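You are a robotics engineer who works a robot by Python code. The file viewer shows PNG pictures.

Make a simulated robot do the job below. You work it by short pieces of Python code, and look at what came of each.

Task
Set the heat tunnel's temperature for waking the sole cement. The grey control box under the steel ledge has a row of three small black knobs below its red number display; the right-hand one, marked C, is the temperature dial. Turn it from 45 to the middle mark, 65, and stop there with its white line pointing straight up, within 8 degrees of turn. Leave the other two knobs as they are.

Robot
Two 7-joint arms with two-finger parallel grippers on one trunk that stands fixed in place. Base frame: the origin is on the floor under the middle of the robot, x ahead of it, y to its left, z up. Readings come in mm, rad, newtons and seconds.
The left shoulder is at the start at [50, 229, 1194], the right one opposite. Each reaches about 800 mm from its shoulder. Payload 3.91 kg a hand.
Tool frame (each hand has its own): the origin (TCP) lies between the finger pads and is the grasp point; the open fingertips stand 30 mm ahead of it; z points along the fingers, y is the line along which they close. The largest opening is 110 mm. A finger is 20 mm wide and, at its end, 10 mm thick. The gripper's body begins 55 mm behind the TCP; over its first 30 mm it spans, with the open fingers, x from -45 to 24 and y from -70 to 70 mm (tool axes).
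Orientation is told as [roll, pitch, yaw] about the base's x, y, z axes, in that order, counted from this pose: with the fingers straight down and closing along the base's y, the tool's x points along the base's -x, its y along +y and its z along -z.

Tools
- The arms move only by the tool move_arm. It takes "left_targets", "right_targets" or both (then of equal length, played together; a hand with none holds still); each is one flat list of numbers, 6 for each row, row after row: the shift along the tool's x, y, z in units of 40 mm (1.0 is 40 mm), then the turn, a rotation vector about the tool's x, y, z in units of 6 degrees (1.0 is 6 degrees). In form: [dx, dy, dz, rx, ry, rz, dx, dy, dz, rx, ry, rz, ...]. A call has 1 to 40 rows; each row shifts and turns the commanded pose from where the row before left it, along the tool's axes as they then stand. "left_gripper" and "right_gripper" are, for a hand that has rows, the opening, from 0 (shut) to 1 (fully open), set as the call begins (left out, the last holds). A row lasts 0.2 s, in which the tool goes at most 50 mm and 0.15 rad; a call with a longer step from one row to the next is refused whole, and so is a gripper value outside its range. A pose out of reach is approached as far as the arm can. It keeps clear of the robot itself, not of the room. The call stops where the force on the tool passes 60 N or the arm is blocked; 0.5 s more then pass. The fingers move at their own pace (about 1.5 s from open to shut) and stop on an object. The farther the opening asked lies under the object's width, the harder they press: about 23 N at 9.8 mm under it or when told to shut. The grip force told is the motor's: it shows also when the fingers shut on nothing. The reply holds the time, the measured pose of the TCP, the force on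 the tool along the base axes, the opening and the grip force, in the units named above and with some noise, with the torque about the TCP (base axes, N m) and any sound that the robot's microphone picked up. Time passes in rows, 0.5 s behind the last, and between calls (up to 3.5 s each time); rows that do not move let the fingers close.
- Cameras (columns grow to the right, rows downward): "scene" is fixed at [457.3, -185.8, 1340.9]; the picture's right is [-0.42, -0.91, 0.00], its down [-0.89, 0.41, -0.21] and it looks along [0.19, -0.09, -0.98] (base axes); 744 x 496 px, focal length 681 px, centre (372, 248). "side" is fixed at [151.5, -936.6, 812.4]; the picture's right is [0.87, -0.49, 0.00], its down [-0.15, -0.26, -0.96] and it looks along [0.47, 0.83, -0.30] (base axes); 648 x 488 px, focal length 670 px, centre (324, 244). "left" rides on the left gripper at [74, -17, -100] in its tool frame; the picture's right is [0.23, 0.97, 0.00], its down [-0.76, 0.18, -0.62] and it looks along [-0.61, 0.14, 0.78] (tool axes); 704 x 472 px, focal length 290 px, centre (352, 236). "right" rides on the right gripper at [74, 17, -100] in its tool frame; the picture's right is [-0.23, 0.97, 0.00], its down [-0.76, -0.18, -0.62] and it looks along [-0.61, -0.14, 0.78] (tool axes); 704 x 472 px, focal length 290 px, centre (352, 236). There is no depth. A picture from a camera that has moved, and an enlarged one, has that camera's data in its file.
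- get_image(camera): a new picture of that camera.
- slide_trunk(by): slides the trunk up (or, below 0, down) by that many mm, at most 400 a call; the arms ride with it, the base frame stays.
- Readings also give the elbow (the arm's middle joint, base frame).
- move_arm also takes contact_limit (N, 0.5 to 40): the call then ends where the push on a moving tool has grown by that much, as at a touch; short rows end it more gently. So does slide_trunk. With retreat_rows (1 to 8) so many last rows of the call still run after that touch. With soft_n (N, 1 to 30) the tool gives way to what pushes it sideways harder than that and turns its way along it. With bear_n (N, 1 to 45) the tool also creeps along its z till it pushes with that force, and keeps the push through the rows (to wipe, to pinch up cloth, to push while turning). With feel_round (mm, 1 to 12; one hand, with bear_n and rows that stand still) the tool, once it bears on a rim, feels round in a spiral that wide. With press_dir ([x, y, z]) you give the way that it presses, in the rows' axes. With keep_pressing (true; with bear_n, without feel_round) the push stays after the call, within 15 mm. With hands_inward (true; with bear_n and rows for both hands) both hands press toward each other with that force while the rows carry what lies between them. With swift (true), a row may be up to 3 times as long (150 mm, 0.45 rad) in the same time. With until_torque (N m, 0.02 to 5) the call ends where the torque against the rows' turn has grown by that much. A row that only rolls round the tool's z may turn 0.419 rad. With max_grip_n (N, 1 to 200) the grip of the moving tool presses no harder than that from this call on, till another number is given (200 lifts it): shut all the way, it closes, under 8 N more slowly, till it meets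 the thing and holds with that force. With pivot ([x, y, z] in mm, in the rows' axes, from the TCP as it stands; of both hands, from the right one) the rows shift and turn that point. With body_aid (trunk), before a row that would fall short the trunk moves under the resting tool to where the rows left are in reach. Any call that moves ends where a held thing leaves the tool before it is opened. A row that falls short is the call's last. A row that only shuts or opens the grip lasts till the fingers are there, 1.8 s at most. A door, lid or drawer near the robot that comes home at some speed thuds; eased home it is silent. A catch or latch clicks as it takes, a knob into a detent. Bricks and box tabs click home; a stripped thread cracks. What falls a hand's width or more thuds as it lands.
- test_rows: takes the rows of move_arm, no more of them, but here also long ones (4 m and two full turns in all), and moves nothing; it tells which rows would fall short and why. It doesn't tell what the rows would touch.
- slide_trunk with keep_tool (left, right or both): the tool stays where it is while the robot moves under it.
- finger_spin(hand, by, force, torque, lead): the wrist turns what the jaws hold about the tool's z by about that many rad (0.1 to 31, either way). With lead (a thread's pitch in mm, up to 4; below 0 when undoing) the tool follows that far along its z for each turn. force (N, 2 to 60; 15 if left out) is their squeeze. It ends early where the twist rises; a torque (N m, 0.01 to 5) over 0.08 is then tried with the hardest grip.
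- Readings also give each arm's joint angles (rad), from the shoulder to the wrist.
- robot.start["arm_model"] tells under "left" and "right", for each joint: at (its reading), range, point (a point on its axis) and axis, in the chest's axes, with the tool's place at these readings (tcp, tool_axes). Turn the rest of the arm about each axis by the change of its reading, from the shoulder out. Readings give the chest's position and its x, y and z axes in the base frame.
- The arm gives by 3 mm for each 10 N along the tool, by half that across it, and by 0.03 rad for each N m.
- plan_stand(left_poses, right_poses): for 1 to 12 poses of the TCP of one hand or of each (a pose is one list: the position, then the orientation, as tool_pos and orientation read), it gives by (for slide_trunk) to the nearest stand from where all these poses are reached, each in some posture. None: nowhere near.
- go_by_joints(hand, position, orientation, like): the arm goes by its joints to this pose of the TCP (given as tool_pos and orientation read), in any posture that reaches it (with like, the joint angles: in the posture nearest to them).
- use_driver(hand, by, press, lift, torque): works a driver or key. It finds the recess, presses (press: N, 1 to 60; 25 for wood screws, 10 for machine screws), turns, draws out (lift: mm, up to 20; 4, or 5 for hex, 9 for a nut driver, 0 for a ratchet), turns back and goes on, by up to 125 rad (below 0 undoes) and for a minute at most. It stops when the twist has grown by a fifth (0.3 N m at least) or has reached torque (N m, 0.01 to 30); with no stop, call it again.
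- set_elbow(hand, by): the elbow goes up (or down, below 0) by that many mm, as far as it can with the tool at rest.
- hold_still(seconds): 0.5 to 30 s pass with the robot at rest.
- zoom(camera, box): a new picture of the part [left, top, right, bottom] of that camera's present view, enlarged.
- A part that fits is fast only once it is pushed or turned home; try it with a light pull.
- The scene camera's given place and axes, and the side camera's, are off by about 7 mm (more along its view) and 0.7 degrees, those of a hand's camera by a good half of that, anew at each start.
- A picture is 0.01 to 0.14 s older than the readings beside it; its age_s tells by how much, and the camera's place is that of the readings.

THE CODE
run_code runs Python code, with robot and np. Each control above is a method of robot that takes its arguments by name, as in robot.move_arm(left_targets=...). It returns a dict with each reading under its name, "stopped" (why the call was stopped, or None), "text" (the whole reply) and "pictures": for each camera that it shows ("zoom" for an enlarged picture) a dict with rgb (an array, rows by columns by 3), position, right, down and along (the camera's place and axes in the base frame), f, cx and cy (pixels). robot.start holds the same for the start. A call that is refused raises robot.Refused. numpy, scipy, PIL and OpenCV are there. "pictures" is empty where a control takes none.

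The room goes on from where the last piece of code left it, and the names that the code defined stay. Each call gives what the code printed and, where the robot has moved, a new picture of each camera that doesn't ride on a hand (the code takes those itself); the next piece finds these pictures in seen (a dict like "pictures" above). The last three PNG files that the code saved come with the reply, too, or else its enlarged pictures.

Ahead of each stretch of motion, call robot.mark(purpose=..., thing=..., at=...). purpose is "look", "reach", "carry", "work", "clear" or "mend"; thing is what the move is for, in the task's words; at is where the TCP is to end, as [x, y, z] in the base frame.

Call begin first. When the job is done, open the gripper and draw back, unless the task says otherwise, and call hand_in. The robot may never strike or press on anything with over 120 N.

Request:
begin()

```text
The code runs in /workdir/runs/start0.
t: 0.0
left_tool_pos: [287.8, -26.0, 669.7]
left_orientation: [0.001, 0.0, -0.001]
left_contact_force: [-0.2, -0.7, -1.1]
left_wrist_torque: [-0.02, 0.0, -0.03]
left_gripper_width: 109.9
left_gripper_force: 0.1
left_joint angles: [0.192, 0.033, -1.004, 1.454, 0.178, -1.531, 0.988]
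left_elbow: [119.7, 223.2, 891.7]
right_tool_pos: [295.0, -294.8, 600.0]
right_orientation: [-0.002, 0.0, 0.0]
right_contact_force: [0.3, -0.4, 0.6]
right_wrist_torque: [-0.01, 0.01, -0.04]
right_gripper_width: 110.1
right_gripper_force: 0.1
right_joint angles: [-0.131, 0.497, -0.382, 1.485, 0.433, -1.19, 0.312]
right_elbow: [31.2, -367.5, 918.6]
trunk travel left (down, up): [-414.0, 89.0]
chest position: [-0.6, -0.0, 1193.7]
chest axes: [[1.0, 0.0, 0.0], [0.0, 1.0, 0.0], [0.0, 0.0, 1.0]]
at 0 s; pictures: scene, side
```

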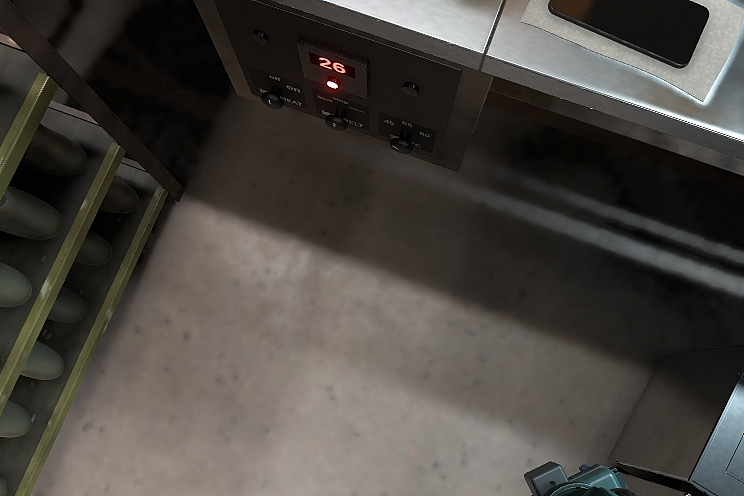

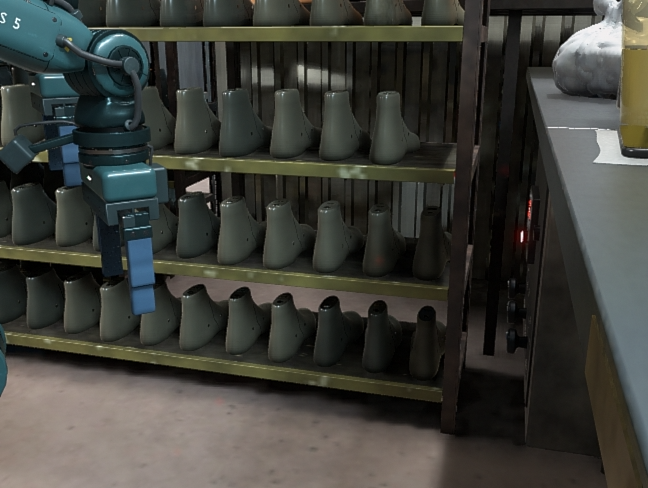

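```python
from PIL import Image
print(robot.start.keys())
print(robot.start['arm_model'])
for k,p in robot.start['pictures'].items():
    print(k,{a:b for a,b in p.items() if a!='rgb'})
z1=robot.zoom(camera='scene',box=[230,20,470,180])
z2=robot.zoom(camera='scene',box=[360,100,450,160])
z3=robot.zoom(camera='side',box=[460,260,580,370])
for z in (z1,z2,z3):
    p=z['pictures']['zoom'];print({a:b for a,b in p.items() if a!='rgb'},p['rgb'].shape)
```

```text
dict_keys(['stopped', 'text', 't', 'left_tool_pos', 'left_orientation', 'left_contact_force', 'left_wrist_torque', 'left_gripper_width', 'left_gripper_force', 'left_joint angles', 'left_elbow', 'right_tool_pos', 'right_orientation', 'right_contact_force', 'right_wrist_torque', 'right_gripper_width', 'right_gripper_force', 'right_joint angles', 'right_elbow', 'trunk travel left (down, up)', 'chest position', 'chest axes', 'pictures', 'arm_model'])
{'left': {'at': [0.19129, 0.03246, -1.00444, 1.45368, 0.17872, -1.531, 0.98733], 'range': [[-1.15192, 2.96706], [-0.40143, 2.56563], [-2.56563, 2.56563], [0.03491, 2.51327], [-2.86234, 2.86234], [-2.00713, 2.00713], [-3.00197, 3.00197]], 'point': [[50.0, 164.6, 0.0], [50.0, 229.0, 0.0], [67.7, 232.0, -91.3], [119.5, 222.2, -302.7], [174.9, 144.8, -326.2], [287.2, -25.3, -334.3], [287.2, -25.3, -389.3]], 'axis': [[0.0, -1.0, 0.0], [0.9818, 0.0, 0.1901], [-0.19, -0.0324, 0.9813], [-0.8251, -0.5363, -0.1775], [-0.5506, 0.8338, 0.04], [-0.8345, -0.551, 0.0001], [0.0002, -0.0001, 1.0]], 'slides': [False, False, False, False, False, False, False], 'tcp': [287.2, -25.3, -524.3], 'tool_axes': [[-1.0, -0.0002, 0.0002], [-0.0002, 1.0, 0.0001], [-0.0002, 0.0001, -1.0]]}, 'right': {'at': [-0.13038, 0.4969, -0.3817, 1.4844, 0.43284, -1.19101, 0.31154], 'range': [[-1.15192, 2.96706], [-0.40143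, 2.56563], [-2.56563, 2.56563], [0.03491, 2.51327], [-2.86234, 2.86234], [-2.00713, 2.00713], [-3.00197, 3.00197]], 'point': [[50.0, -164.6, 0.0], [50.0, -229.0, 0.0], [39.4, -273.3, -81.1], [32.5, -370.2, -276.1], [113.5, -352.9, -328.6], [293.9, -294.7, -404.2], [293.9, -294.8, -459.2]], 'axis': [[0.0, -1.0, 0.0], [-0.9915, 0.0, 0.13], [-0.1143, -0.4767, -0.8716], [0.4269, -0.8158, 0.3902], [0.8839, 0.2852, -0.3708], [0.3073, -0.9516, 0.0006], [0.0001, -0.0006, -1.0]], 'slides': [False, False, False, False, False, False, False], 'tcp': [293.9, -294.9, -594.2], 'tool_axes': [[-1.0, -0.0008, -0.0001], [-0.0008, 1.0, -0.0006], [0.0001, -0.0006, -1.0]]}}
scene {'position': array([ 457.3, -185.8, 1340.9]), 'right': array([-0.422 , -0.9066,  0.    ]), 'down': array([-0.8864,  0.4125, -0.2102]), 'along': array([ 0.1906, -0.0887, -0.9777]), 'f': 681.4, 'cx': 372.0, 'cy': 248.0, 'age_s': 0.106}
right {'position': array([ 217.3, -279.3,  700.8]), 'right': array([2.261e-01, 9.741e-01, 1.000e-04]), 'down': array([ 0.7619, -0.1769,  0.6231]), 'along': array([ 0.6069, -0.1408, -0.7822]), 'f': 289.6, 'cx': 352.0, 'cy': 236.0, 'age_s': 0.1}
left {'position': array([212.5, -44.3, 770.3]), 'right': array([-2.272e-01,  9.738e-01, -5.000e-04]), 'down': array([0.761 , 0.1779, 0.6239]), 'along': array([ 0.6076,  0.1413, -0.7815]), 'f': 289.6, 'cx': 352.0, 'cy': 236.0, 'age_s': 0.096}
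side {'position': array([ 151.5, -936.6,  812.4]), 'right': array([ 0.8701, -0.493 ,  0.    ]), 'down': array([-0.1456, -0.257 , -0.9554]), 'along': array([ 0.471 ,  0.8312, -0.2954]), 'f': 670.4, 'cx': 324.0, 'cy': 244.0, 'age_s': 0.11}
{'position': array([ 457.3, -185.8, 1340.9]), 'right': array([-0.422 , -0.9066,  0.    ]), 'down': array([-0.8864,  0.4125, -0.2102]), 'along': array([ 0.1906, -0.0887, -0.9777]), 'f': 2112.3, 'cx': 440.2, 'cy': 706.8, 'age_s': 0.106} (496, 744, 3)
{'position': array([ 457.3, -185.8, 1340.9]), 'right': array([-0.422 , -0.9066,  0.    ]), 'down': array([-0.8864,  0.4125, -0.2102]), 'along': array([ 0.1906, -0.0887, -0.9777]), 'f': 5632.7, 'cx': 99.2, 'cy': 1223.5, 'age_s': 0.106} (496, 744, 3)
{'position': array([ 151.5, -936.6,  812.4]), 'right': array([ 0.8701, -0.493 ,  0.    ]), 'down': array([-0.1456, -0.257 , -0.9554]), 'along': array([ 0.471 ,  0.8312, -0.2954]), 'f': 2974.1, 'cx': -545.5, 'cy': -71.0, 'age_s': 0.11} (488, 648, 3)
at 0 s; pictures: 002_zoom.png, 003_zoom.png, 004_zoom.png
```

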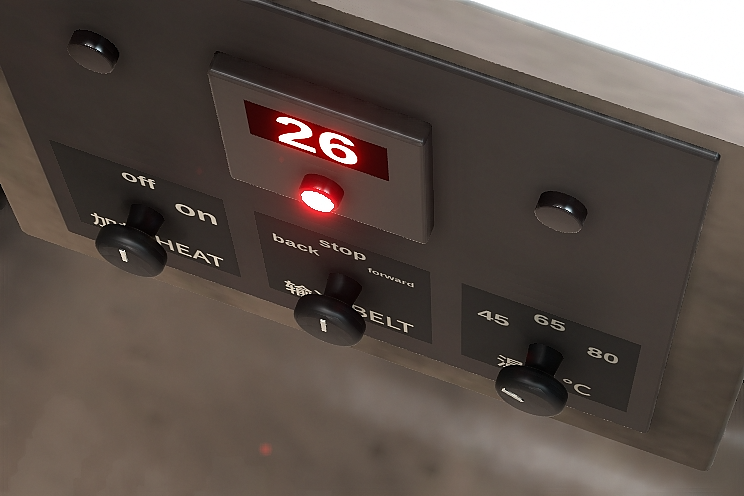

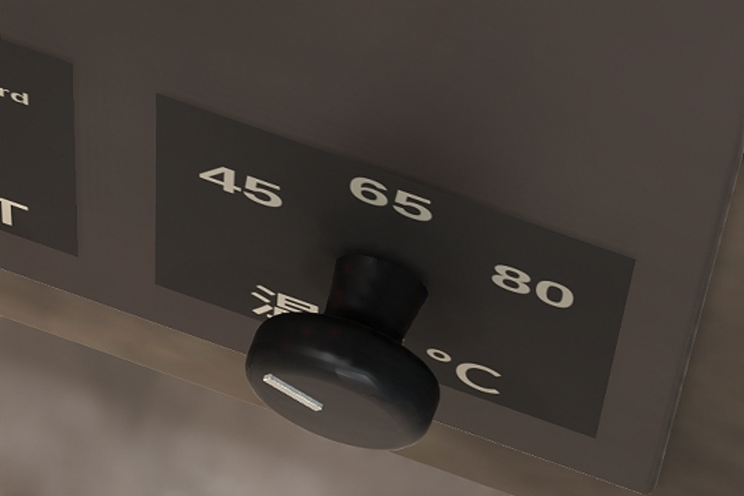

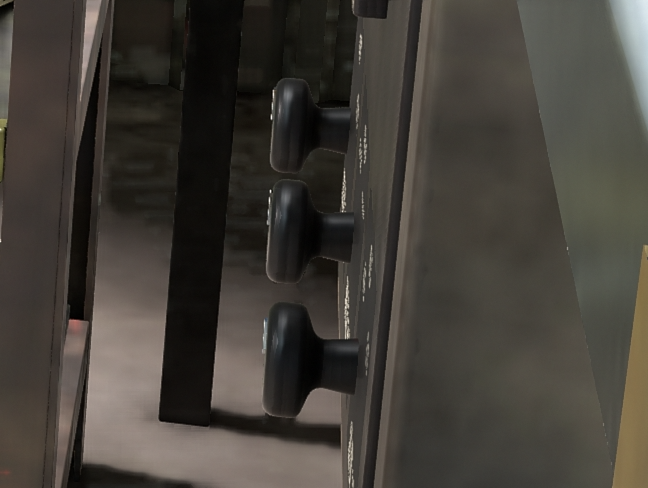

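```python
def ray(p,u,v):
    d=p['along']+p['right']*(u-p['cx'])/p['f']+p['down']*(v-p['cy'])/p['f']
    return np.array(p['position'],float),d/np.linalg.norm(d)
def tri(*rs):
    A=np.zeros((3,3));b=np.zeros(3)
    for o,d in rs:
        M=np.eye(3)-np.outer(d,d);A+=M;b+=M@o
    x=np.linalg.solve(A,b)
    return x,[np.linalg.norm(np.cross(x-o,d)) for o,d in rs]
def proj(p,X):
    d=np.array(X)-p['position']
    return np.array([p['cx']+p['f']*(d@p['right'])/(d@p['along']),p['cy']+p['f']*(d@p['down'])/(d@p['along'])])
P1=z1['pictures']['zoom'];P2=z2['pictures']['zoom'];P3=z3['pictures']['zoom']
print('C head',tri(ray(P2,343,381),ray(P3,289,360)))
print('belt head',tri(ray(P1,330,319),ray(P3,290,231)))
print('heat head',tri(ray(P1,131,250),ray(P3,293,125)))
print('C base',tri(ray(P2,383,282),ray(P3,357,365)))
for c in ('left','right'):
    r=robot.get_image(camera=c);Image.fromarray(r['pictures'][c]['rgb']).save(c+'.png')
    globals()['H0'+c]=r['pictures'][c]
```

```text
C head (array([ 750.45984472, -368.31018182,  436.37171758]), [np.float64(1.9581459270482737), np.float64(1.95814592704866)])
belt head (array([ 819.63893172, -299.29807306,  437.19204268]), [np.float64(1.2814997830980515), np.float64(1.281499783098016)])
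heat head (array([ 888.83670738, -230.37983994,  437.5106993 ]), [np.float64(1.3352038231780796), np.float64(1.3352038231784196)])
C base (array([ 763.39718205, -382.01765546,  437.38180977]), [np.float64(2.033426469398455), np.float64(2.0334264693983286)])
at 0 s; pictures: left.png, right.png
```

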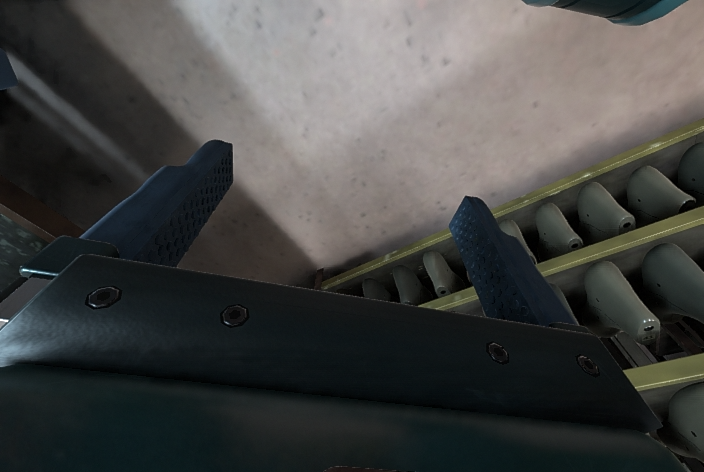

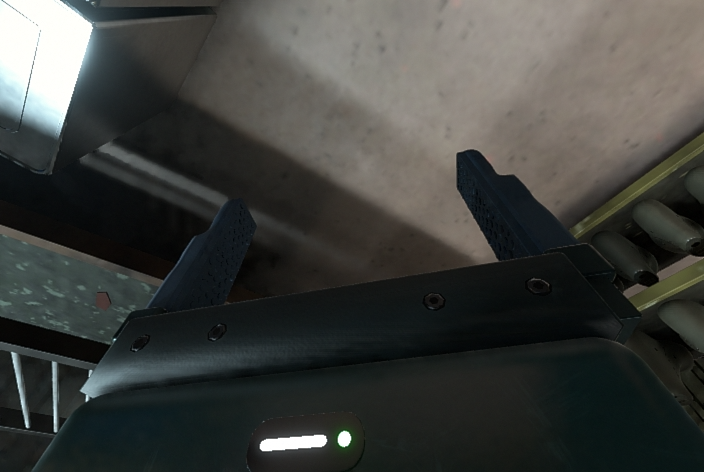

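```python
from scipy.spatial.transform import Rotation as Rot
S0=robot.start['pictures']['scene'];D0=robot.start['pictures']['side']
n=np.array([1,-1,0])/2**.5; up=np.array([0,0,1.]); rt=np.cross(n,up)
print('right',rt)
K=np.array([750.5,-368.3,436.5])
def onplane(p,u,v,X,nn=None):
    nn=n if nn is None else nn
    o,d=ray(p,u,v);return o+d*((X-o)@nn)/(d@nn)
def loc(X): return np.round([(X-K)@rt,(X-K)@up,(X-K)@n],1)
F=K-7.5*n;B=K+19*n
a=onplane(P2,265,377,F);b=onplane(P2,321,407,F)
print(loc(a),loc(b),np.degrees(np.arctan2((a-b)@rt,(a-b)@up)))
for nm,uv in dict(l45=(241,187),l65=(391,199),l80=(533,286),tl=(157,93),tr=(636,260),bl=(155,284),br=(596,437)).items():
    X=onplane(P2,*uv,B);print(nm,loc(X))
a=onplane(P1,324,319,F);b=onplane(P1,323,332,F);print('belt',loc(a),loc(b))
a=onplane(P1,122,249,F);b=onplane(P1,125,262,F);print('heat',loc(a),loc(b))
X,e=tri(ray(S0,484,56),ray(D0,548,128));print('ledge',X,e,loc(X))
print('tcp in side',proj(D0,robot.start['right_tool_pos']),proj(D0,robot.start['left_tool_pos']))
R0=np.diag([-1.,1,-1])
def ori(R): return Rot.from_matrix(R@R0.T).as_euler('xyz')
def mat(o): return Rot.from_euler('xyz',o).as_matrix()@R0
Rs=np.column_stack([-up,np.cross(n,-up),n])
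print(Rs,ori(Rs))
print(robot.plan_stand(right_poses=[list(K-20*n)+list(ori(Rs))])['text'])
z4=robot.zoom(camera='scene',box=[380,125,425,160])
z5=robot.zoom(camera='scene',box=[500,320,744,496])
z6=robot.zoom(camera='side',box=[0,100,260,330])
```

```text
right [-0.70710678 -0.70710678  0.        ]
[-11.9   4.1  -7.5] [-1.7 -0.8 -7.5] -64.18417694123633
l45 [-26.   14.8  19. ]
l65 [-0.1 31.1 19. ]
l80 [25.9 15.2 19. ]
tl [-41.3  41.7  19. ]
tr [41.7 40.2 19. ]
bl [-40.8 -41.7  19. ]
br [ 42.4 -42.4  19. ]
belt [-97.2  15.   -7.5] [-98.6  -1.4  -7.5]
heat [-194.6   15.7   -7.5] [-195.5    0.9   -7.5]
ledge [ 711.03626542 -427.89155777  718.29369487] [np.float64(2.720929368503983), np.float64(2.7209293685039926)] [ 70.  281.8  14.2]
tcp in side [130.54615841 261.26080311] [ 67.46229796 152.72227826]
solution.py:74: UserWarning: Gimbal lock detected. Setting third angle to zero since it is not possible to uniquely determine all angles.
[[-0.          0.70710678  0.70710678]
 [-0.          0.70710678 -0.70710678]
 [-1.         -0.          0.        ]] [-0.78539816 -1.57079633  0.        ]
by: None
at 0 s; pictures: scene, side, 008_zoom.png, 009_zoom.png, 010_zoom.png
```

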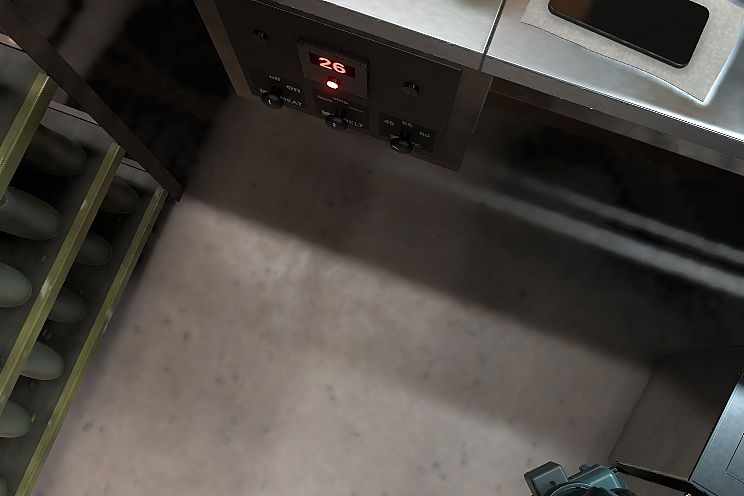

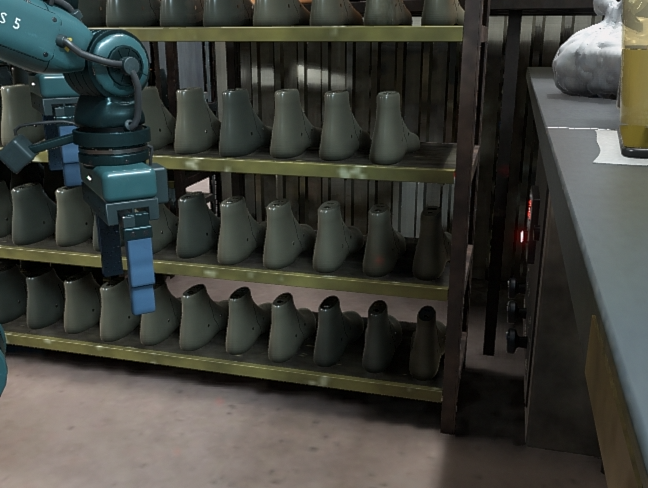

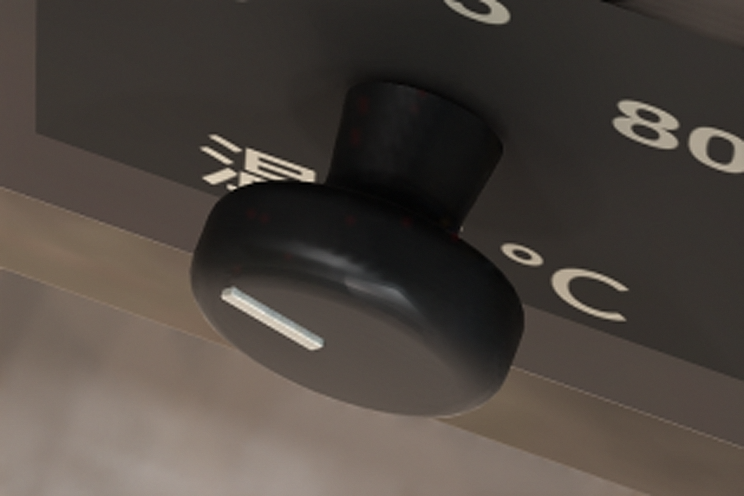

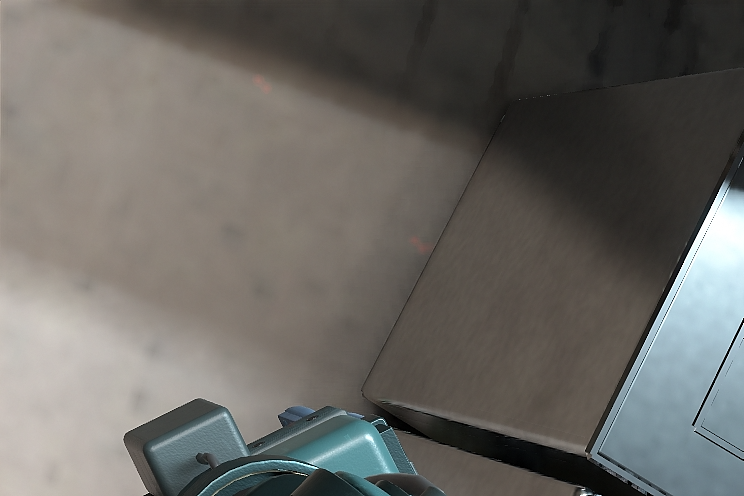

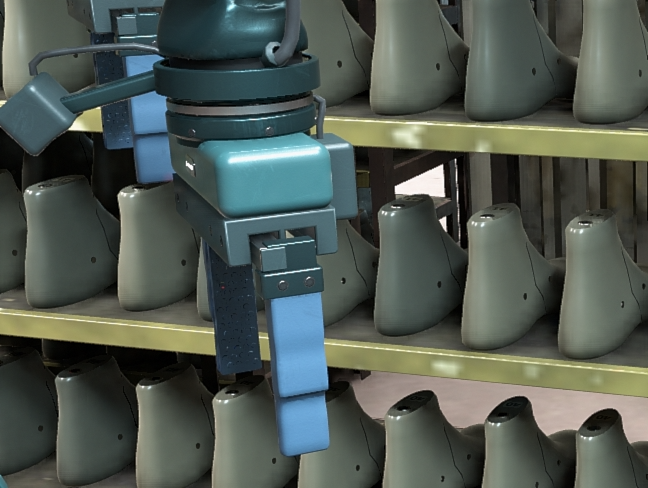

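```python
import warnings;warnings.filterwarnings('ignore')
P5=z5['pictures']['zoom']
for uv in [(508,101),(363,393),(744,68)]:
    print('box floor',onplane(P5,*uv,np.zeros(3),up))
print('box floor corner tri',tri(ray(P5,363,393),ray(H0right,216,14)),tri(ray(P5,508,101),ray(H0right,168,115)))
print('box top corner',tri(ray(P5,588,455),ray(H0right,93,24)))
for uv in [(178,200),(60,470)]:
    print('rack',onplane(S0,*uv,np.zeros(3),up))
AM=robot.start['arm_model']['right']
def fk(q,cz):
    R=np.eye(3);t=np.array([-0.6,0,cz]);pts=[]
    for i in range(7):
        p=np.array(AM['point'][i]);ax=np.array(AM['axis'][i]);ax/=np.linalg.norm(ax)
        pts.append(R@p+t)
        Ri=Rot.from_rotvec(ax*(q[i]-AM['at'][i])).as_matrix()
        t=t+R@(p-Ri@p);R=R@Ri
    return R@np.array(AM['tcp'])+t,R@np.array(AM['tool_axes']).T,np.array(pts)
q0=np.array(AM['at'])
for e in (0.035,0.1,0.2,0.3,0.4,0.5,0.6,0.7,0.8):
    q=q0.copy();q[3]=e;_,_,pts=fk(q,780);print(e,np.linalg.norm(pts[5]-pts[1]))
Sh=np.array([50,-229,780.])
v=Sh-K;print('shoulder loc',loc(Sh),'azimuth',np.degrees(np.arctan2(v@rt,v@up)))
def grip(az,beta,ahead,Kc=None,flip=False):
    Kc=K if Kc is None else Kc
    az=np.radians(az);beta=np.radians(beta)
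    w=np.cos(az)*up+np.sin(az)*rt
    z=np.cos(beta)*n-np.sin(beta)*w
    x=-(np.cos(beta)*w+np.sin(beta)*n)
    if flip:x=-x
    R=np.column_stack([x,np.cross(z,x),z])
    return Kc-ahead*z,R
for beta in (15,20,25,30,35,40,45):
  for ahead in (15,22):
    ps=[grip(az,beta,ahead) for az in (19,49,79)]
    d=[round(np.linalg.norm(p-190*R[:,2]-Sh)) for p,R in ps]
    r=robot.plan_stand(right_poses=[list(p)+list(ori(R)) for p,R in ps])
    print(beta,ahead,d,r['text'])
```

```text
box floor [ 287.22693873 -725.60063238    0.        ]
box floor [ 160.10706478 -540.38780445    0.        ]
box floor [ 237.85580405 -885.29121811    0.        ]
box floor corner tri (array([ 171.13822978, -526.50757524,   38.2404361 ]), [np.float64(4.3065218259086455), np.float64(4.3065218259085745)]) (array([ 300.63939266, -688.48961361,   84.16337864]), [np.float64(3.9524551199491107), np.float64(3.952455119949049)])
box top corner (array([ 170.27377947, -530.7212034 ,  352.15819279]), [np.float64(4.465647851677023), np.float64(4.465647851676926)])
rack [976.99154964   9.65953959   0.        ]
rack [579.10924393 404.81970026   0.        ]
0.035 610.6345056452882
0.1 611.2635272575004
0.2 610.9709402054685
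0.3 609.1516434076639
0.4 605.8101877540572
0.5 600.954931860531
0.6 594.598021366966
0.7 586.7553588706057
0.8 577.4465645870188
shoulder loc [ 396.8  343.5 -593.8] azimuth 49.12009036723079
15 15 [622, 616, 622] by: None
15 22 [616, 610, 616] by: None
20 15 [615, 606, 614] by: None
20 22 [609, 600, 609] by: None
25 15 [609, 599, 609] by: None
25 22 [603, 592, 603] by: None
30 15 [605, 593, 605] by: None
30 22 [599, 586, 599] by: None
35 15 [603, 589, 603] by: None
35 22 [597, 582, 597] by: None
40 15 [603, 588, 603] by: None
40 22 [597, 581, 597] by: None
45 15 [605, 588, 605] by: None
45 22 [599, 581, 599] by: None
at 0 s; pictures: scene, side
```

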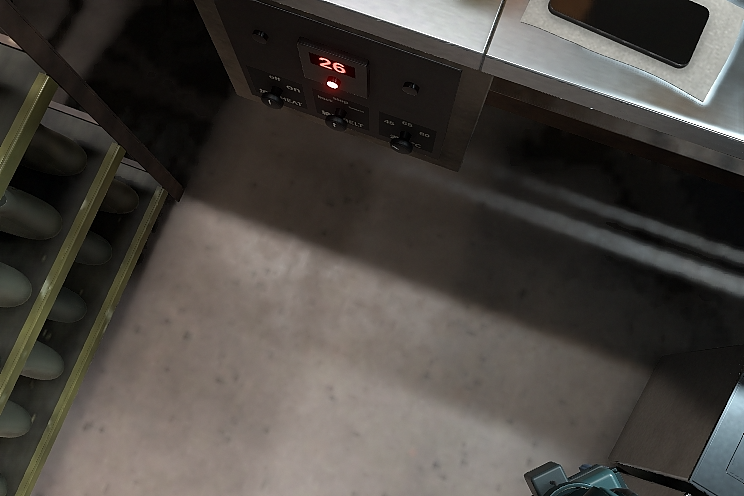

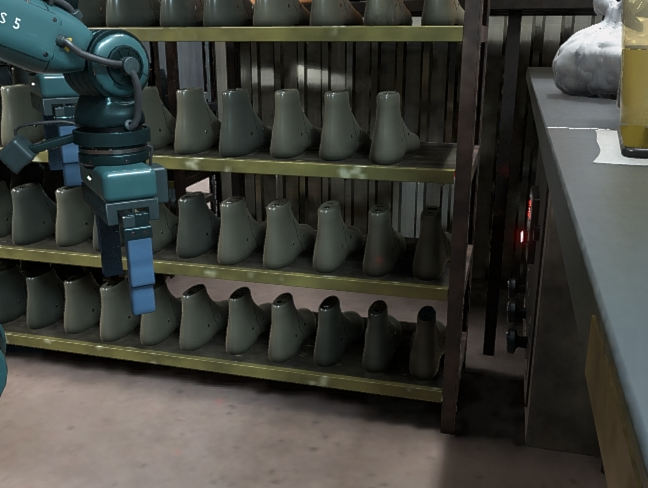

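```python
for beta in (0,20,30,40):
  for ahead in (20,30,40,50,60,80,120):
    p,R=grip(49,beta,ahead)
    d=round(np.linalg.norm(p-190*R[:,2]-Sh))
    r=robot.plan_stand(right_poses=[list(p)+list(ori(R))])
    print(beta,ahead,d,r['text'])
def row(p0,Ra,p1,Rb):
    return list(Ra.T@(p1-p0)/40)+list(np.degrees(Rot.from_matrix(Ra.T@Rb).as_rotvec())/6)
pc=np.array(robot.start['right_tool_pos']);Rc=mat(robot.start['right_orientation'])
for az,beta in ((49,40),(49,30),(19,30),(79,30),(49,20),(49,0)):
    p,R=grip(az,beta,22)
    print(az,beta,robot.test_rows(right_targets=row(pc,Rc,p,R))['text'])
```

```text
0 20 650 by: None
0 30 644 by: None
0 40 639 by: None
0 50 633 by: None
0 60 627 by: None
0 80 617 by: None
0 120 597 by: None
20 20 602 by: None
20 30 593 by: None
20 40 585 by: None
20 50 576 by: None
20 60 567 by: None
20 80 550 by: None
20 120 517 by: None
30 20 588 by: None
30 30 579 by: None
30 40 569 by: -400.0
30 50 559 by: -400.0
30 60 550 by: None
30 80 531 by: None
30 120 493 by: -400.0
40 20 583 by: None
40 30 573 by: -400.0
40 40 563 by: -400.0
40 50 553 by: -400.0
40 60 543 by: -400.0
40 80 523 by: -400.0
40 120 483 by: -400.0
49 40 right hand would fall short: row 1 (row 1: the arm is stretched; short by 266.0 mm and 0.908 rad; the last pose is in reach with the trunk moved by -350.0 mm; with body_aid the robot looks for a place from which the rows are in reach)
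49 30 right hand would fall short: row 1 (row 1: the arm is stretched; short by 263.0 mm and 0.977 rad; the last pose is in reach with the trunk moved by -400.0 mm; with body_aid the robot looks for a place from which the rows are in reach)
19 30 right hand would fall short: row 1 (row 1: the arm is stretched; short by 263.0 mm and 0.803 rad; the last pose is in reach with the trunk moved by -400.0 mm; with body_aid the robot looks for a place from which the rows are in reach)
79 30 right hand would fall short: row 1 (row 1: the arm is stretched; short by 277.0 mm and 1.239 rad; the last pose is in reach with the trunk moved by -400.0 mm; with body_aid the robot looks for a place from which the rows are in reach)
49 20 right hand would fall short: row 1 (row 1: the arm is stretched; short by 265.0 mm and 1.047 rad; the last pose is in reach with the trunk moved by -400.0 mm; with body_aid the robot looks for a place from which the rows are in reach)
49 0 right hand would fall short: row 1 (row 1: the arm is stretched; short by 271.0 mm and 1.222 rad; no clear posture reaches the last pose from here; with body_aid the robot looks for a place from which the rows are in reach)
at 0 s; pictures: scene, side
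```

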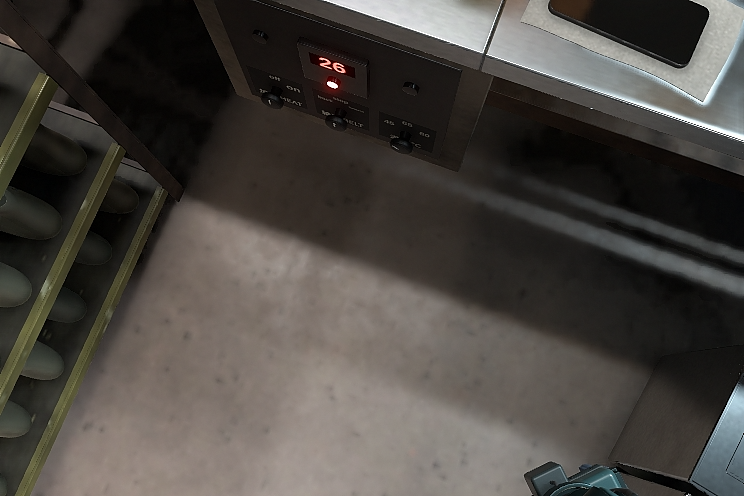

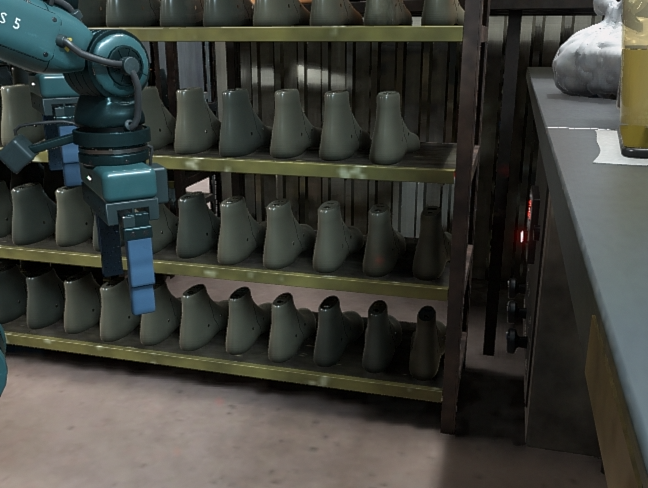

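```python
robot.mark(purpose='reach',thing='temperature dial (right-hand knob marked C)',at=[295,-295,470])
r=robot.slide_trunk(by=-130)
print(r['stopped'],r['right_tool_pos'],r['trunk travel left (down, up)'])
if r['stopped'] is None:
    r=robot.slide_trunk(by=r['trunk travel left (down, up)'][0]+2,keep_tool='right')
print(r['text'])
```

```text
None [294.3, -295.4, 470.2] [-284.0, 219.0]
t: 3.2
left_tool_pos: [286.9, -25.1, 515.4]
left_orientation: [0.001, 0.0, -0.001]
left_contact_force: [0.1, 0.2, -0.1]
left_wrist_torque: [-0.02, 0.01, 0.02]
left_gripper_width: 109.9
left_gripper_force: 0.1
left_joint angles: [0.19, 0.033, -1.004, 1.456, 0.178, -1.531, 0.986]
left_elbow: [118.3, 221.9, 736.4]
left hand out of reach, approached as far as the arm can: row 1 (row 1: the arm would meet the robot's body; short by 258.0 mm and 0.0 rad)
right_tool_pos: [294.2, -295.6, 470.6]
right_orientation: [-0.003, 0.0, 0.0]
right_contact_force: [-0.3, 0.4, 0.3]
right_wrist_torque: [-0.03, 0.01, 0.01]
right_gripper_width: 110.1
right_gripper_force: 0.0
right_joint angles: [-0.155, 0.531, -0.363, 1.59, 0.447, -1.262, 0.337]
right_elbow: [24.9, -377.1, 769.9]
trunk travel left (down, up): [-260.0, 243.0]
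chest position: [1.7, 0.2, 1040.3]
chest axes: [[1.0, 0.0, 0.0], [0.0, 1.0, 0.0], [0.0, 0.0, 1.0]]
at 3 s; pictures: scene, side
```

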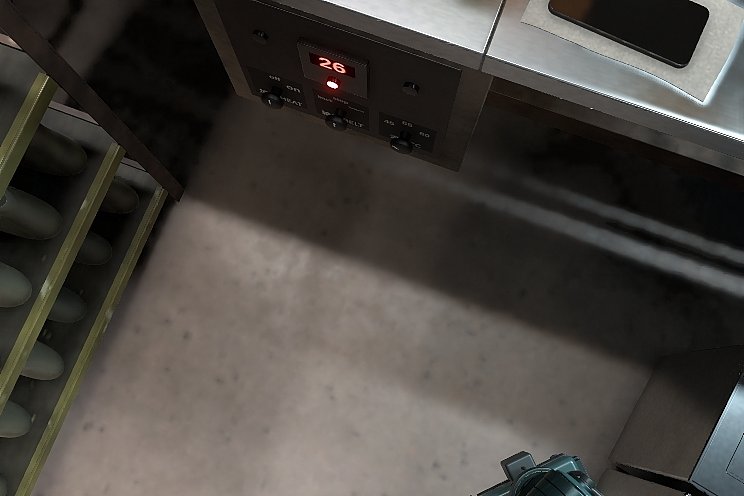

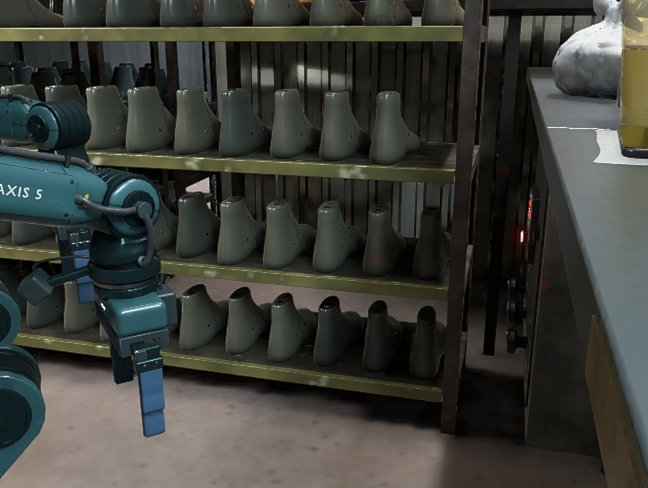

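```python
last=r
print(robot.test_rows(left_targets=[0,290/40,0,0,0,0])['text'])
for c in ('left','right'):
    rr=robot.get_image(camera=c);Image.fromarray(rr['pictures'][c]['rgb']).save(c+'.png')
    globals()['H1'+c]=rr['pictures'][c]
print('shelf ends',tri(ray(S0,165,190),ray(D0,442,392)),tri(ray(S0,122,148),ray(D0,448,289)),tri(ray(S0,52,78),ray(D0,455,171)))
```

```text
every row is in reach
shelf ends (array([961.12796325,   6.47131216, 118.2770723 ]), [np.float64(1.7655891380625057), np.float64(1.7655891380625437)]) (array([960.40928848,   6.3518245 , 343.27661829]), [np.float64(2.233380530047264), np.float64(2.233380530047345)]) (array([963.02467658,   7.4155181 , 575.35229486]), [np.float64(1.0973980358661708), np.float64(1.0973980358662192)])
at 3 s; pictures: scene, side, left.png, right.png
```

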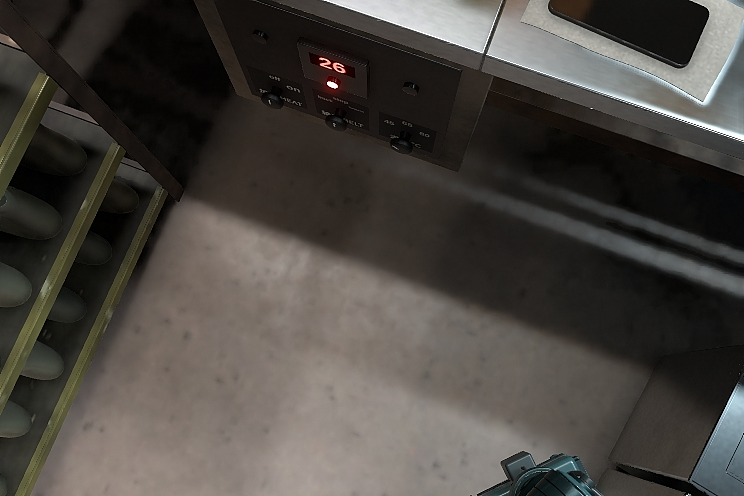

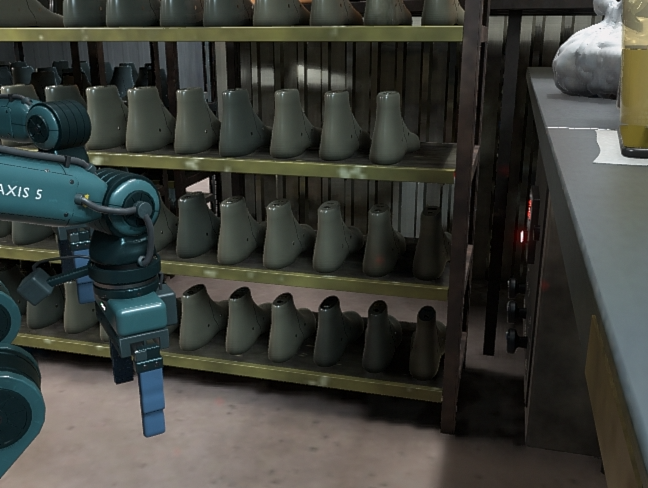

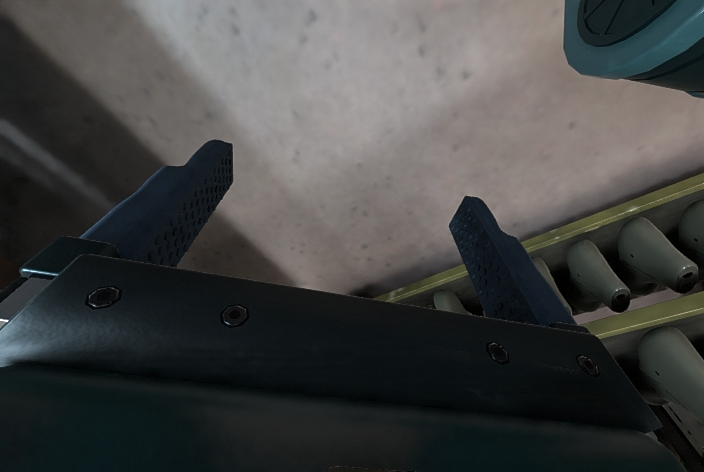

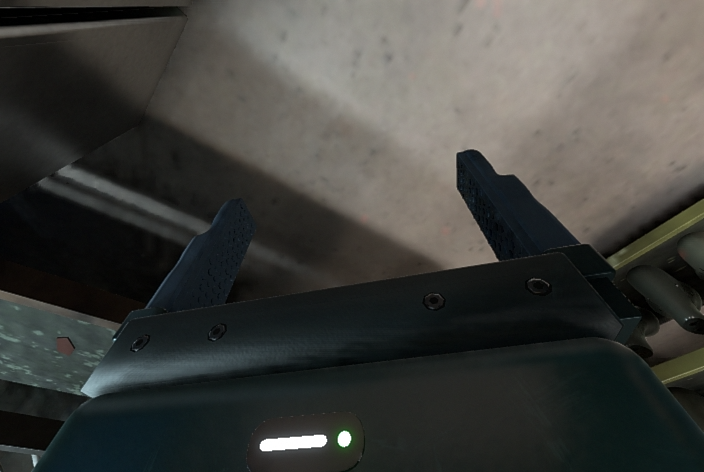

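```python
def ease(N):
    s=np.linspace(0,1,N+1);return 0.35*s+0.65*(1-np.cos(np.pi*s))/2
def path(p0,Ra,p1,Rb,N):
    rv=Rot.from_matrix(Ra.T@Rb).as_rotvec()
    return [(p0+(p1-p0)*s,Ra@Rot.from_rotvec(rv*s).as_matrix()) for s in ease(N)]
def rows(ps):
    out=[]
    for a,b in zip(ps[:-1],ps[1:]): out+=row(*a,*b)
    return [float(x) for x in out]
pl=np.array(last['left_tool_pos']);Rl=mat(last['left_orientation'])
tl=np.array([295,275,515.])
robot.mark(purpose='clear',thing='idle left hand, out of the way of the lowering trunk',at=list(tl))
r=robot.move_arm(left_targets=rows(path(pl,Rl,tl,Rl,9)))
print(r['stopped'],r['left_tool_pos'],r['left_elbow'],r['trunk travel left (down, up)'])
if r['stopped'] is None:
    robot.mark(purpose='reach',thing='temperature dial (right-hand knob marked C)',at=[295,-295,470])
    r=robot.slide_trunk(by=r['trunk travel left (down, up)'][0]+2,keep_tool='right')
print(r['text']);last=r
```

```text
None [293.9, 275.2, 515.1] [64.7, 434.1, 810.2] [-260.0, 243.0]
t: 9.7
left_tool_pos: [295.1, 273.8, 257.8]
left_orientation: [0.001, 0.0, -0.001]
left_contact_force: [-0.8, -0.2, -0.1]
left_wrist_torque: [-0.02, 0.02, 0.01]
left_gripper_width: 109.9
left_gripper_force: 0.0
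left_joint angles: [-0.005, 0.771, -0.681, 1.772, 0.597, -1.276, 0.654]
left_elbow: [63.7, 435.3, 551.7]
right_tool_pos: [294.1, -295.0, 470.1]
right_orientation: [-0.002, 0.0, 0.0]
right_contact_force: [-0.7, -0.6, -0.4]
right_wrist_torque: [-0.02, 0.02, -0.01]
right_gripper_width: 110.1
right_gripper_force: 0.0
right_joint angles: [-0.077, 0.737, -0.08, 2.321, 0.808, -1.991, 0.579]
right_elbow: [54.3, -438.4, 548.5]
trunk travel left (down, up): [-2.0, 501.0]
chest position: [-0.3, 0.4, 780.4]
chest axes: [[1.0, 0.0, 0.0], [0.0, 1.0, 0.0], [0.0, 0.0, 1.0]]
at 10 s; pictures: scene, side
```

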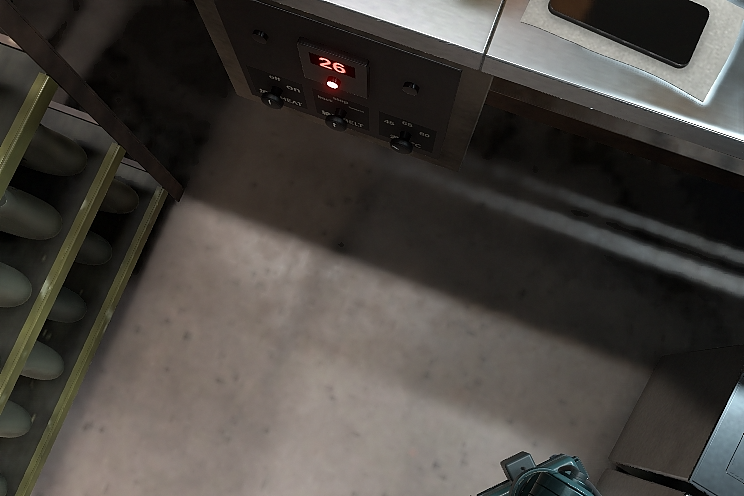

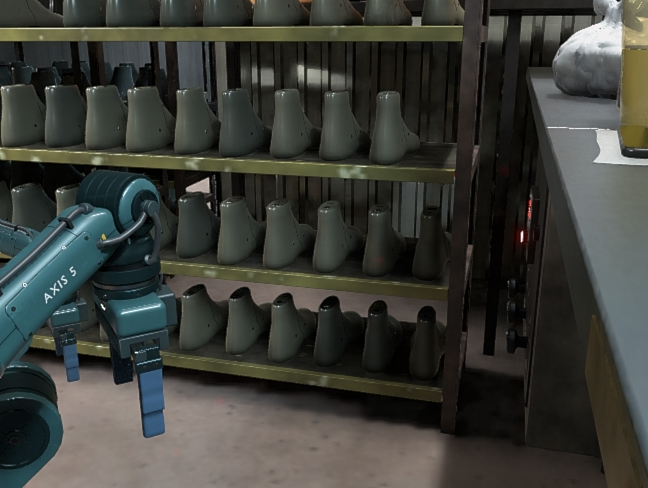

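```python
pc=np.array(last['right_tool_pos']);Rc=mat(last['right_orientation'])
for beta in (20,24,28,32):
  for az0 in (10,19,28):
   for dK in (0,8):
    Kc=K+np.array([dK,0,0])
    pre=grip(az0,beta,85,Kc);g=grip(az0,beta,21,Kc)
    ps=path(pc,Rc,*pre,14)+path(*pre,*g,4)[1:]+[grip(az0+a,beta,21,Kc) for a in np.linspace(5,60,12)]
    print(beta,az0,dK,robot.test_rows(right_targets=rows(ps))['text'][:330])
```

```text
20 10 0 right hand would fall short: row 18, 30 (row 18: the arm is stretched; short by 5.0 mm and 0.0 rad; another posture of the arm reaches the last pose; with body_aid the robot looks for a place from which the rows are in reach)
20 10 8 right hand would fall short: row 18, 30 (row 18: the arm is stretched; short by 12.0 mm and 0.0 rad; another posture of the arm reaches the last pose; with body_aid the robot looks for a place from which the rows are in reach)
20 19 0 right hand would fall short: row 28, 29, 30 (row 28: joint 7 at its end (1 is at the shoulder); short by 3.0 mm and 0.122 rad; another posture of the arm reaches the last pose; with body_aid the robot looks for a place from which the rows are in reach)
20 19 8 right hand would fall short: row 18, 19, 27, 28, 29, 30 (row 18: the arm is stretched; short by 7.0 mm and 0.0 rad; no clear posture reaches the last pose from here; with body_aid the robot looks for a place from which the rows are in reach)
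20 28 0 right hand would fall short: row 26, 27, 28, 29, 30 (row 26: joint 7 at its end (1 is at the shoulder); short by 2.0 mm and 0.105 rad; no clear posture reaches the last pose from here; with body_aid the robot looks for a place from which the rows are in reach)
20 28 8 right hand would fall short: row 25, 26, 27, 28, 29, 30 (row 25: joint 7 at its end (1 is at the shoulder); short by 3.0 mm and 0.087 rad; no clear posture reaches the last pose from here; with body_aid the robot looks for a place from which the rows are in reach)
24 10 0 right hand would fall short: row 30 (row 30: joint 7 at its end (1 is at the shoulder); short by 1.0 mm and 0.087 rad; another posture of the arm reaches the last pose; with body_aid the robot looks for a place from which the rows are in reach)
24 10 8 right hand would fall short: row 18, 30 (row 18: the arm is stretched; short by 9.0 mm and 0.0 rad; another posture of the arm reaches the last pose; with body_aid the robot looks for a place from which the rows are in reach)
24 19 0 right hand would fall short: row 28, 29, 30 (row 28: joint 7 at its end (1 is at the shoulder); short by 2.0 mm and 0.07 rad; another posture of the arm reaches the last pose; with body_aid the robot looks for a place from which the rows are in reach)
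24 19 8 right hand would fall short: row 28, 29, 30 (row 28: joint 7 at its end (1 is at the shoulder); short by 2.0 mm and 0.07 rad; another posture of the arm reaches the last pose; with body_aid the robot looks for a place from which the rows are in reach)
24 28 0 right hand would fall short: row 26, 27, 28, 29, 30 (row 26: joint 7 at its end (1 is at the shoulder); short by 1.0 mm and 0.052 rad; another posture of the arm reaches the last pose; with body_aid the robot looks for a place from which the rows are in reach)
24 28 8 right hand would fall short: row 26, 27, 28, 29, 30 (row 26: joint 7 at its end (1 is at the shoulder); short by 2.0 mm and 0.105 rad; no clear posture reaches the last pose from here; with body_aid the robot looks for a place from which the rows are in reach)
28 10 0 every row is in reach
28 10 8 right hand would fall short: row 18 (row 18: the arm is stretched; short by 6.0 mm and 0.0 rad; another posture of the arm reaches the last pose; with body_aid the robot looks for a place from which the rows are in reach)
28 19 0 right hand would fall short: row 29, 30 (row 29: joint 7 at its end (1 is at the shoulder); short by 1.0 mm and 0.07 rad; another posture of the arm reaches the last pose; with body_aid the robot looks for a place from which the rows are in reach)
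28 19 8 right hand would fall short: row 28, 29, 30 (row 28: joint 7 at its end (1 is at the shoulder); short by 2.0 mm and 0.07 rad; another posture of the arm reaches the last pose; with body_aid the robot looks for a place from which the rows are in reach)
28 28 0 right hand would fall short: row 27, 28, 29, 30 (row 27: joint 7 at its end (1 is at the shoulder); short by 2.0 mm and 0.07 rad; another posture of the arm reaches the last pose; with body_aid the robot looks for a place from which the rows are in reach)
28 28 8 right hand would fall short: row 26, 27, 28, 29, 30 (row 26: joint 7 at its end (1 is at the shoulder); short by 1.0 mm and 0.052 rad; no clear posture reaches the last pose from here; with body_aid the robot looks for a place from which the rows are in reach)
32 10 0 every row is in reach
32 10 8 right hand would fall short: row 18 (row 18: the arm is stretched; short by 4.0 mm and 0.0 rad; another posture of the arm reaches the last pose; with body_aid the robot looks for a place from which the rows are in reach)
32 19 0 right hand would fall short: row 29, 30 (row 29: joint 7 at its end (1 is at the shoulder); short by 1.0 mm and 0.087 rad; another posture of the arm reaches the last pose; with body_aid the robot looks for a place from which the rows are in reach)
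32 19 8 right hand would fall short: row 29, 30 (row 29: joint 7 at its end (1 is at the shoulder); short by 2.0 mm and 0.07 rad; another posture of the arm reaches the last pose; with body_aid the robot looks for a place from which the rows are in reach)
32 28 0 every row is in reach
32 28 8 right hand would fall short: row 27, 28, 29, 30 (row 27: joint 7 at its end (1 is at the shoulder); short by 2.0 mm and 0.07 rad; no clear posture reaches the last pose from here; with body_aid the robot looks for a place from which the rows are in reach)
at 10 s; pictures: scene, side
```

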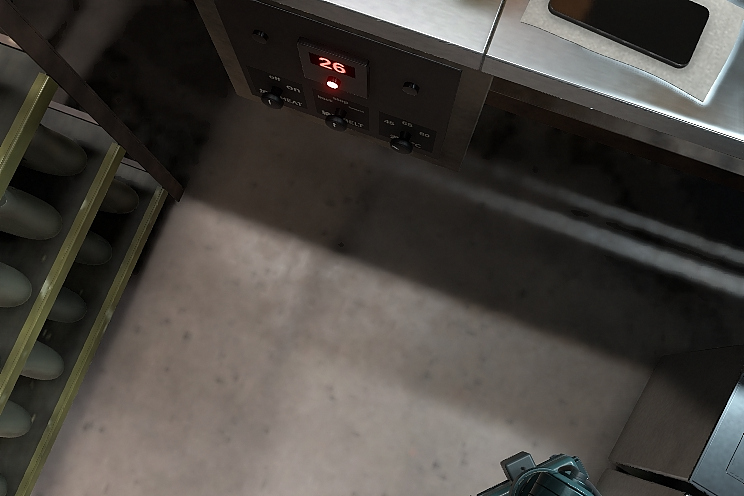

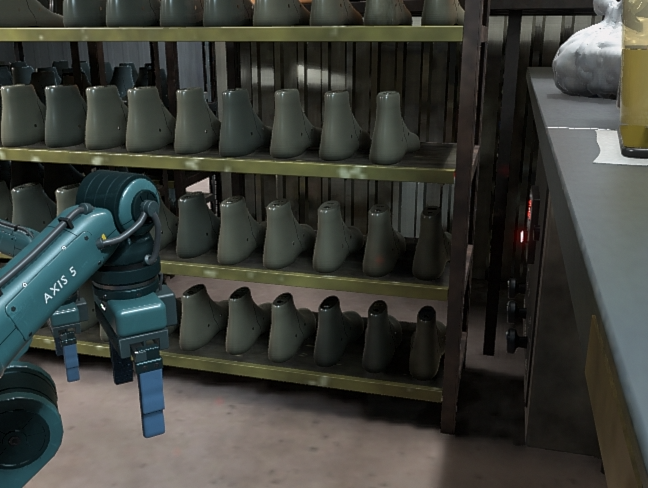

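```python
from scipy.optimize import least_squares
lim=np.array(AM['range'])
def swivel(pts):
    s,e,w=pts[1],pts[3],pts[5];a=(w-s)/np.linalg.norm(w-s)
    d=-up+(up@a)*a;d/=np.linalg.norm(d);o=np.cross(d,a);o=o if o[1]<0 else -o
    return np.arctan2((e-s)@o,(e-s)@d)
def ik(p,R,sw,qi,cz=780.4):
    def f(q):
        a,b,pts=fk(q,cz)
        return np.r_[a-p,300*Rot.from_matrix(b.T@R).as_rotvec(),50*(swivel(pts)-sw)]
    s=least_squares(f,np.clip(qi,lim[:,0]+1e-3,lim[:,1]-1e-3),bounds=(lim[:,0],lim[:,1]))
    return s.x,np.linalg.norm(s.fun)
qn=np.array(last['right_joint angles']);a,b,pts=fk(qn,780.4);print(a,np.degrees(swivel(pts)))
np.set_printoptions(precision=2,suppress=True,linewidth=150)
for sw in (20,45,70):
    print('swivel',sw);q=np.array([0.7,0.3,-0.3,1.0,-0.8,0.6,-0.8])
    for az,ah in ((19,85),(19,21),(49,21),(79,21)):
        q,e=ik(*grip(az,30,ah),np.radians(sw),q);print(az,ah,q,round(e,1),fk(q,780.4)[2][3])
qpre,e=ik(*grip(19,30,85),np.radians(35),np.array([0.7,0.3,-0.3,1.0,-0.8,0.6,-0.8]))
print(qpre)
for s in np.linspace(0,1,11):
    a,b,pts=fk(qn+(qpre-qn)*s,780.4);print(a,loc(a+30*b[:,2]))
```

```text
[ 293.36889341 -295.13947031  468.84041673] 47.26350019877633
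swivel 20
19 85 [ 0.67  0.18 -0.3   1.07 -0.53 -0.96  1.39] 0.0 [ 253.65 -277.43  551.47]
19 21 [ 0.91  0.13 -0.3   0.51 -0.66 -0.67  1.58] 0.0 [ 304.8  -264.57  607.26]
49 21 [ 0.75  0.2  -0.24  0.69 -0.75 -0.4   2.08] 0.0 [ 271.6  -286.45  571.12]
79 21 [ 0.64  0.19 -0.09  0.78 -1.36 -0.2   3.  ] 25.0 [ 246.17 -286.16  546.97]
swivel 45
19 85 [ 0.78  0.37 -0.71  1.07 -0.29 -1.05  1.63] 0.0 [ 266.05 -328.11  581.11]
19 21 [ 0.97  0.23 -0.73  0.51 -0.36 -0.72  1.73] 0.0 [ 308.88 -285.72  619.38]
49 21 [ 0.82  0.33 -0.67  0.69 -0.59 -0.49  2.35] 0.0 [ 276.72 -317.92  588.32]
79 21 [ 0.65  0.29 -0.34  0.81 -1.12 -0.3   3.  ] 32.1 [ 244.92 -311.9   553.74]
swivel 70
19 85 [ 0.97  0.5  -1.17  1.07 -0.03 -1.09  1.89] 0.0 [ 285.75 -360.46  627.65]
19 21 [ 1.06  0.29 -1.18  0.51 -0.06 -0.74  1.89] 0.0 [ 316.5  -299.52  638.42]
49 21 [ 0.94  0.42 -1.12  0.69 -0.4  -0.56  2.61] 0.0 [ 288.39 -339.06  615.33]
79 21 [ 0.68  0.37 -0.53  0.84 -0.94 -0.37  3.  ] 43.4 [ 245.94 -332.11  563.1 ]
[ 0.72  0.3  -0.54  1.07 -0.38 -1.02  1.53]
[ 293.37 -295.14  468.84] [ 271.5    2.3 -374.9]
[ 340.93 -302.65  454.23] [ 241.6  -12.1 -333.5]
[ 386.77 -311.49  441.99] [ 214.4  -23.9 -292.1]
[ 430.67 -320.6   432.52] [ 189.2  -32.7 -251.8]
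[ 472.59 -329.02  426.31] [ 165.3  -37.9 -213.2]
[ 512.65 -335.89  423.85] [ 141.8  -38.9 -177. ]
[ 551.03 -340.48  425.59] [ 118.   -35.4 -143.8]
[ 587.84 -342.19  431.81] [  93.2  -27.1 -113.8]
[ 623.13 -340.55  442.56] [ 66.9 -13.9 -87.6]
[ 656.82 -335.21  457.68] [ 38.8   4.  -65.4]
[ 688.66 -326.03  476.68] [  9.   26.  -47.6]
at 10 s; pictures: none, as the robot has not moved
```

```python
def approach(az0,beta,ahead,Kc,N=22):
    p1,Rn=grip(az0,beta,ahead,Kc)
    return [(p,R@Rot.from_rotvec([0,0,-np.pi*s]).as_matrix()) for (p,R),s in zip(path(pc,Rc,p1,Rn,N),ease(N))]
for beta in (24,28,32):
  for az0 in (14,19,24):
   for dK in (0,8):
    Kc=K+np.array([dK,0,0])
    pre=grip(az0,beta,85,Kc,True);g=grip(az0,beta,21,Kc,True)
    ps=approach(az0,beta,85,Kc)+path(*pre,*g,4)[1:]+[grip(az0+a,beta,21,Kc,True) for a in np.linspace(5,60,12)]
    print(beta,az0,dK,robot.test_rows(right_targets=rows(ps))['text'][:200])
for N in (22,26,28,30):
    rw=np.array(rows(approach(19,28,85,K,N))).reshape(-1,6)
    print(N,np.linalg.norm(rw[:,:3],axis=1).max()*40,np.radians(np.linalg.norm(rw[:,3:],axis=1).max()*6),np.linalg.norm(rw[:,3:],axis=1).sum()*6)
print(np.degrees(Rot.from_matrix(Rc.T@grip(19,28,85,K,True)[1]).as_rotvec()))
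```

```text
24 14 0 every row is in reach
24 14 8 right hand would fall short: row 26 (row 26: the arm is stretched; short by 5.0 mm and 0.0 rad; another posture of the arm reaches the last pose; with body_aid the robot looks for a place from which t
24 19 0 every row is in reach
24 19 8 every row is in reach
24 24 0 every row is in reach
24 24 8 right hand would fall short: row 38 (row 38: the arm is stretched; short by 2.0 mm and 0.07 rad; no clear posture reaches the last pose from here; with body_aid the robot looks for a place from which 
28 14 0 every row is in reach
28 14 8 every row is in reach
28 19 0 every row is in reach
28 19 8 every row is in reach
28 24 0 every row is in reach
28 24 8 every row is in reach
32 14 0 every row is in reach
32 14 8 every row is in reach
32 19 0 every row is in reach
32 19 8 every row is in reach
32 24 0 every row is in reach
32 24 8 every row is in reach
22 24.570078122203967 0.15770266747362954 145.37367956295338
26 20.805023058400316 0.13354909949091506 145.38291547905237
28 19.323774788627567 0.12404484926444757 145.3861245039634
30 18.039156709738783 0.11580153293853697 145.38871405097362
[  75.72    9.11 -108.37]
at 10 s; pictures: scene, side
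```

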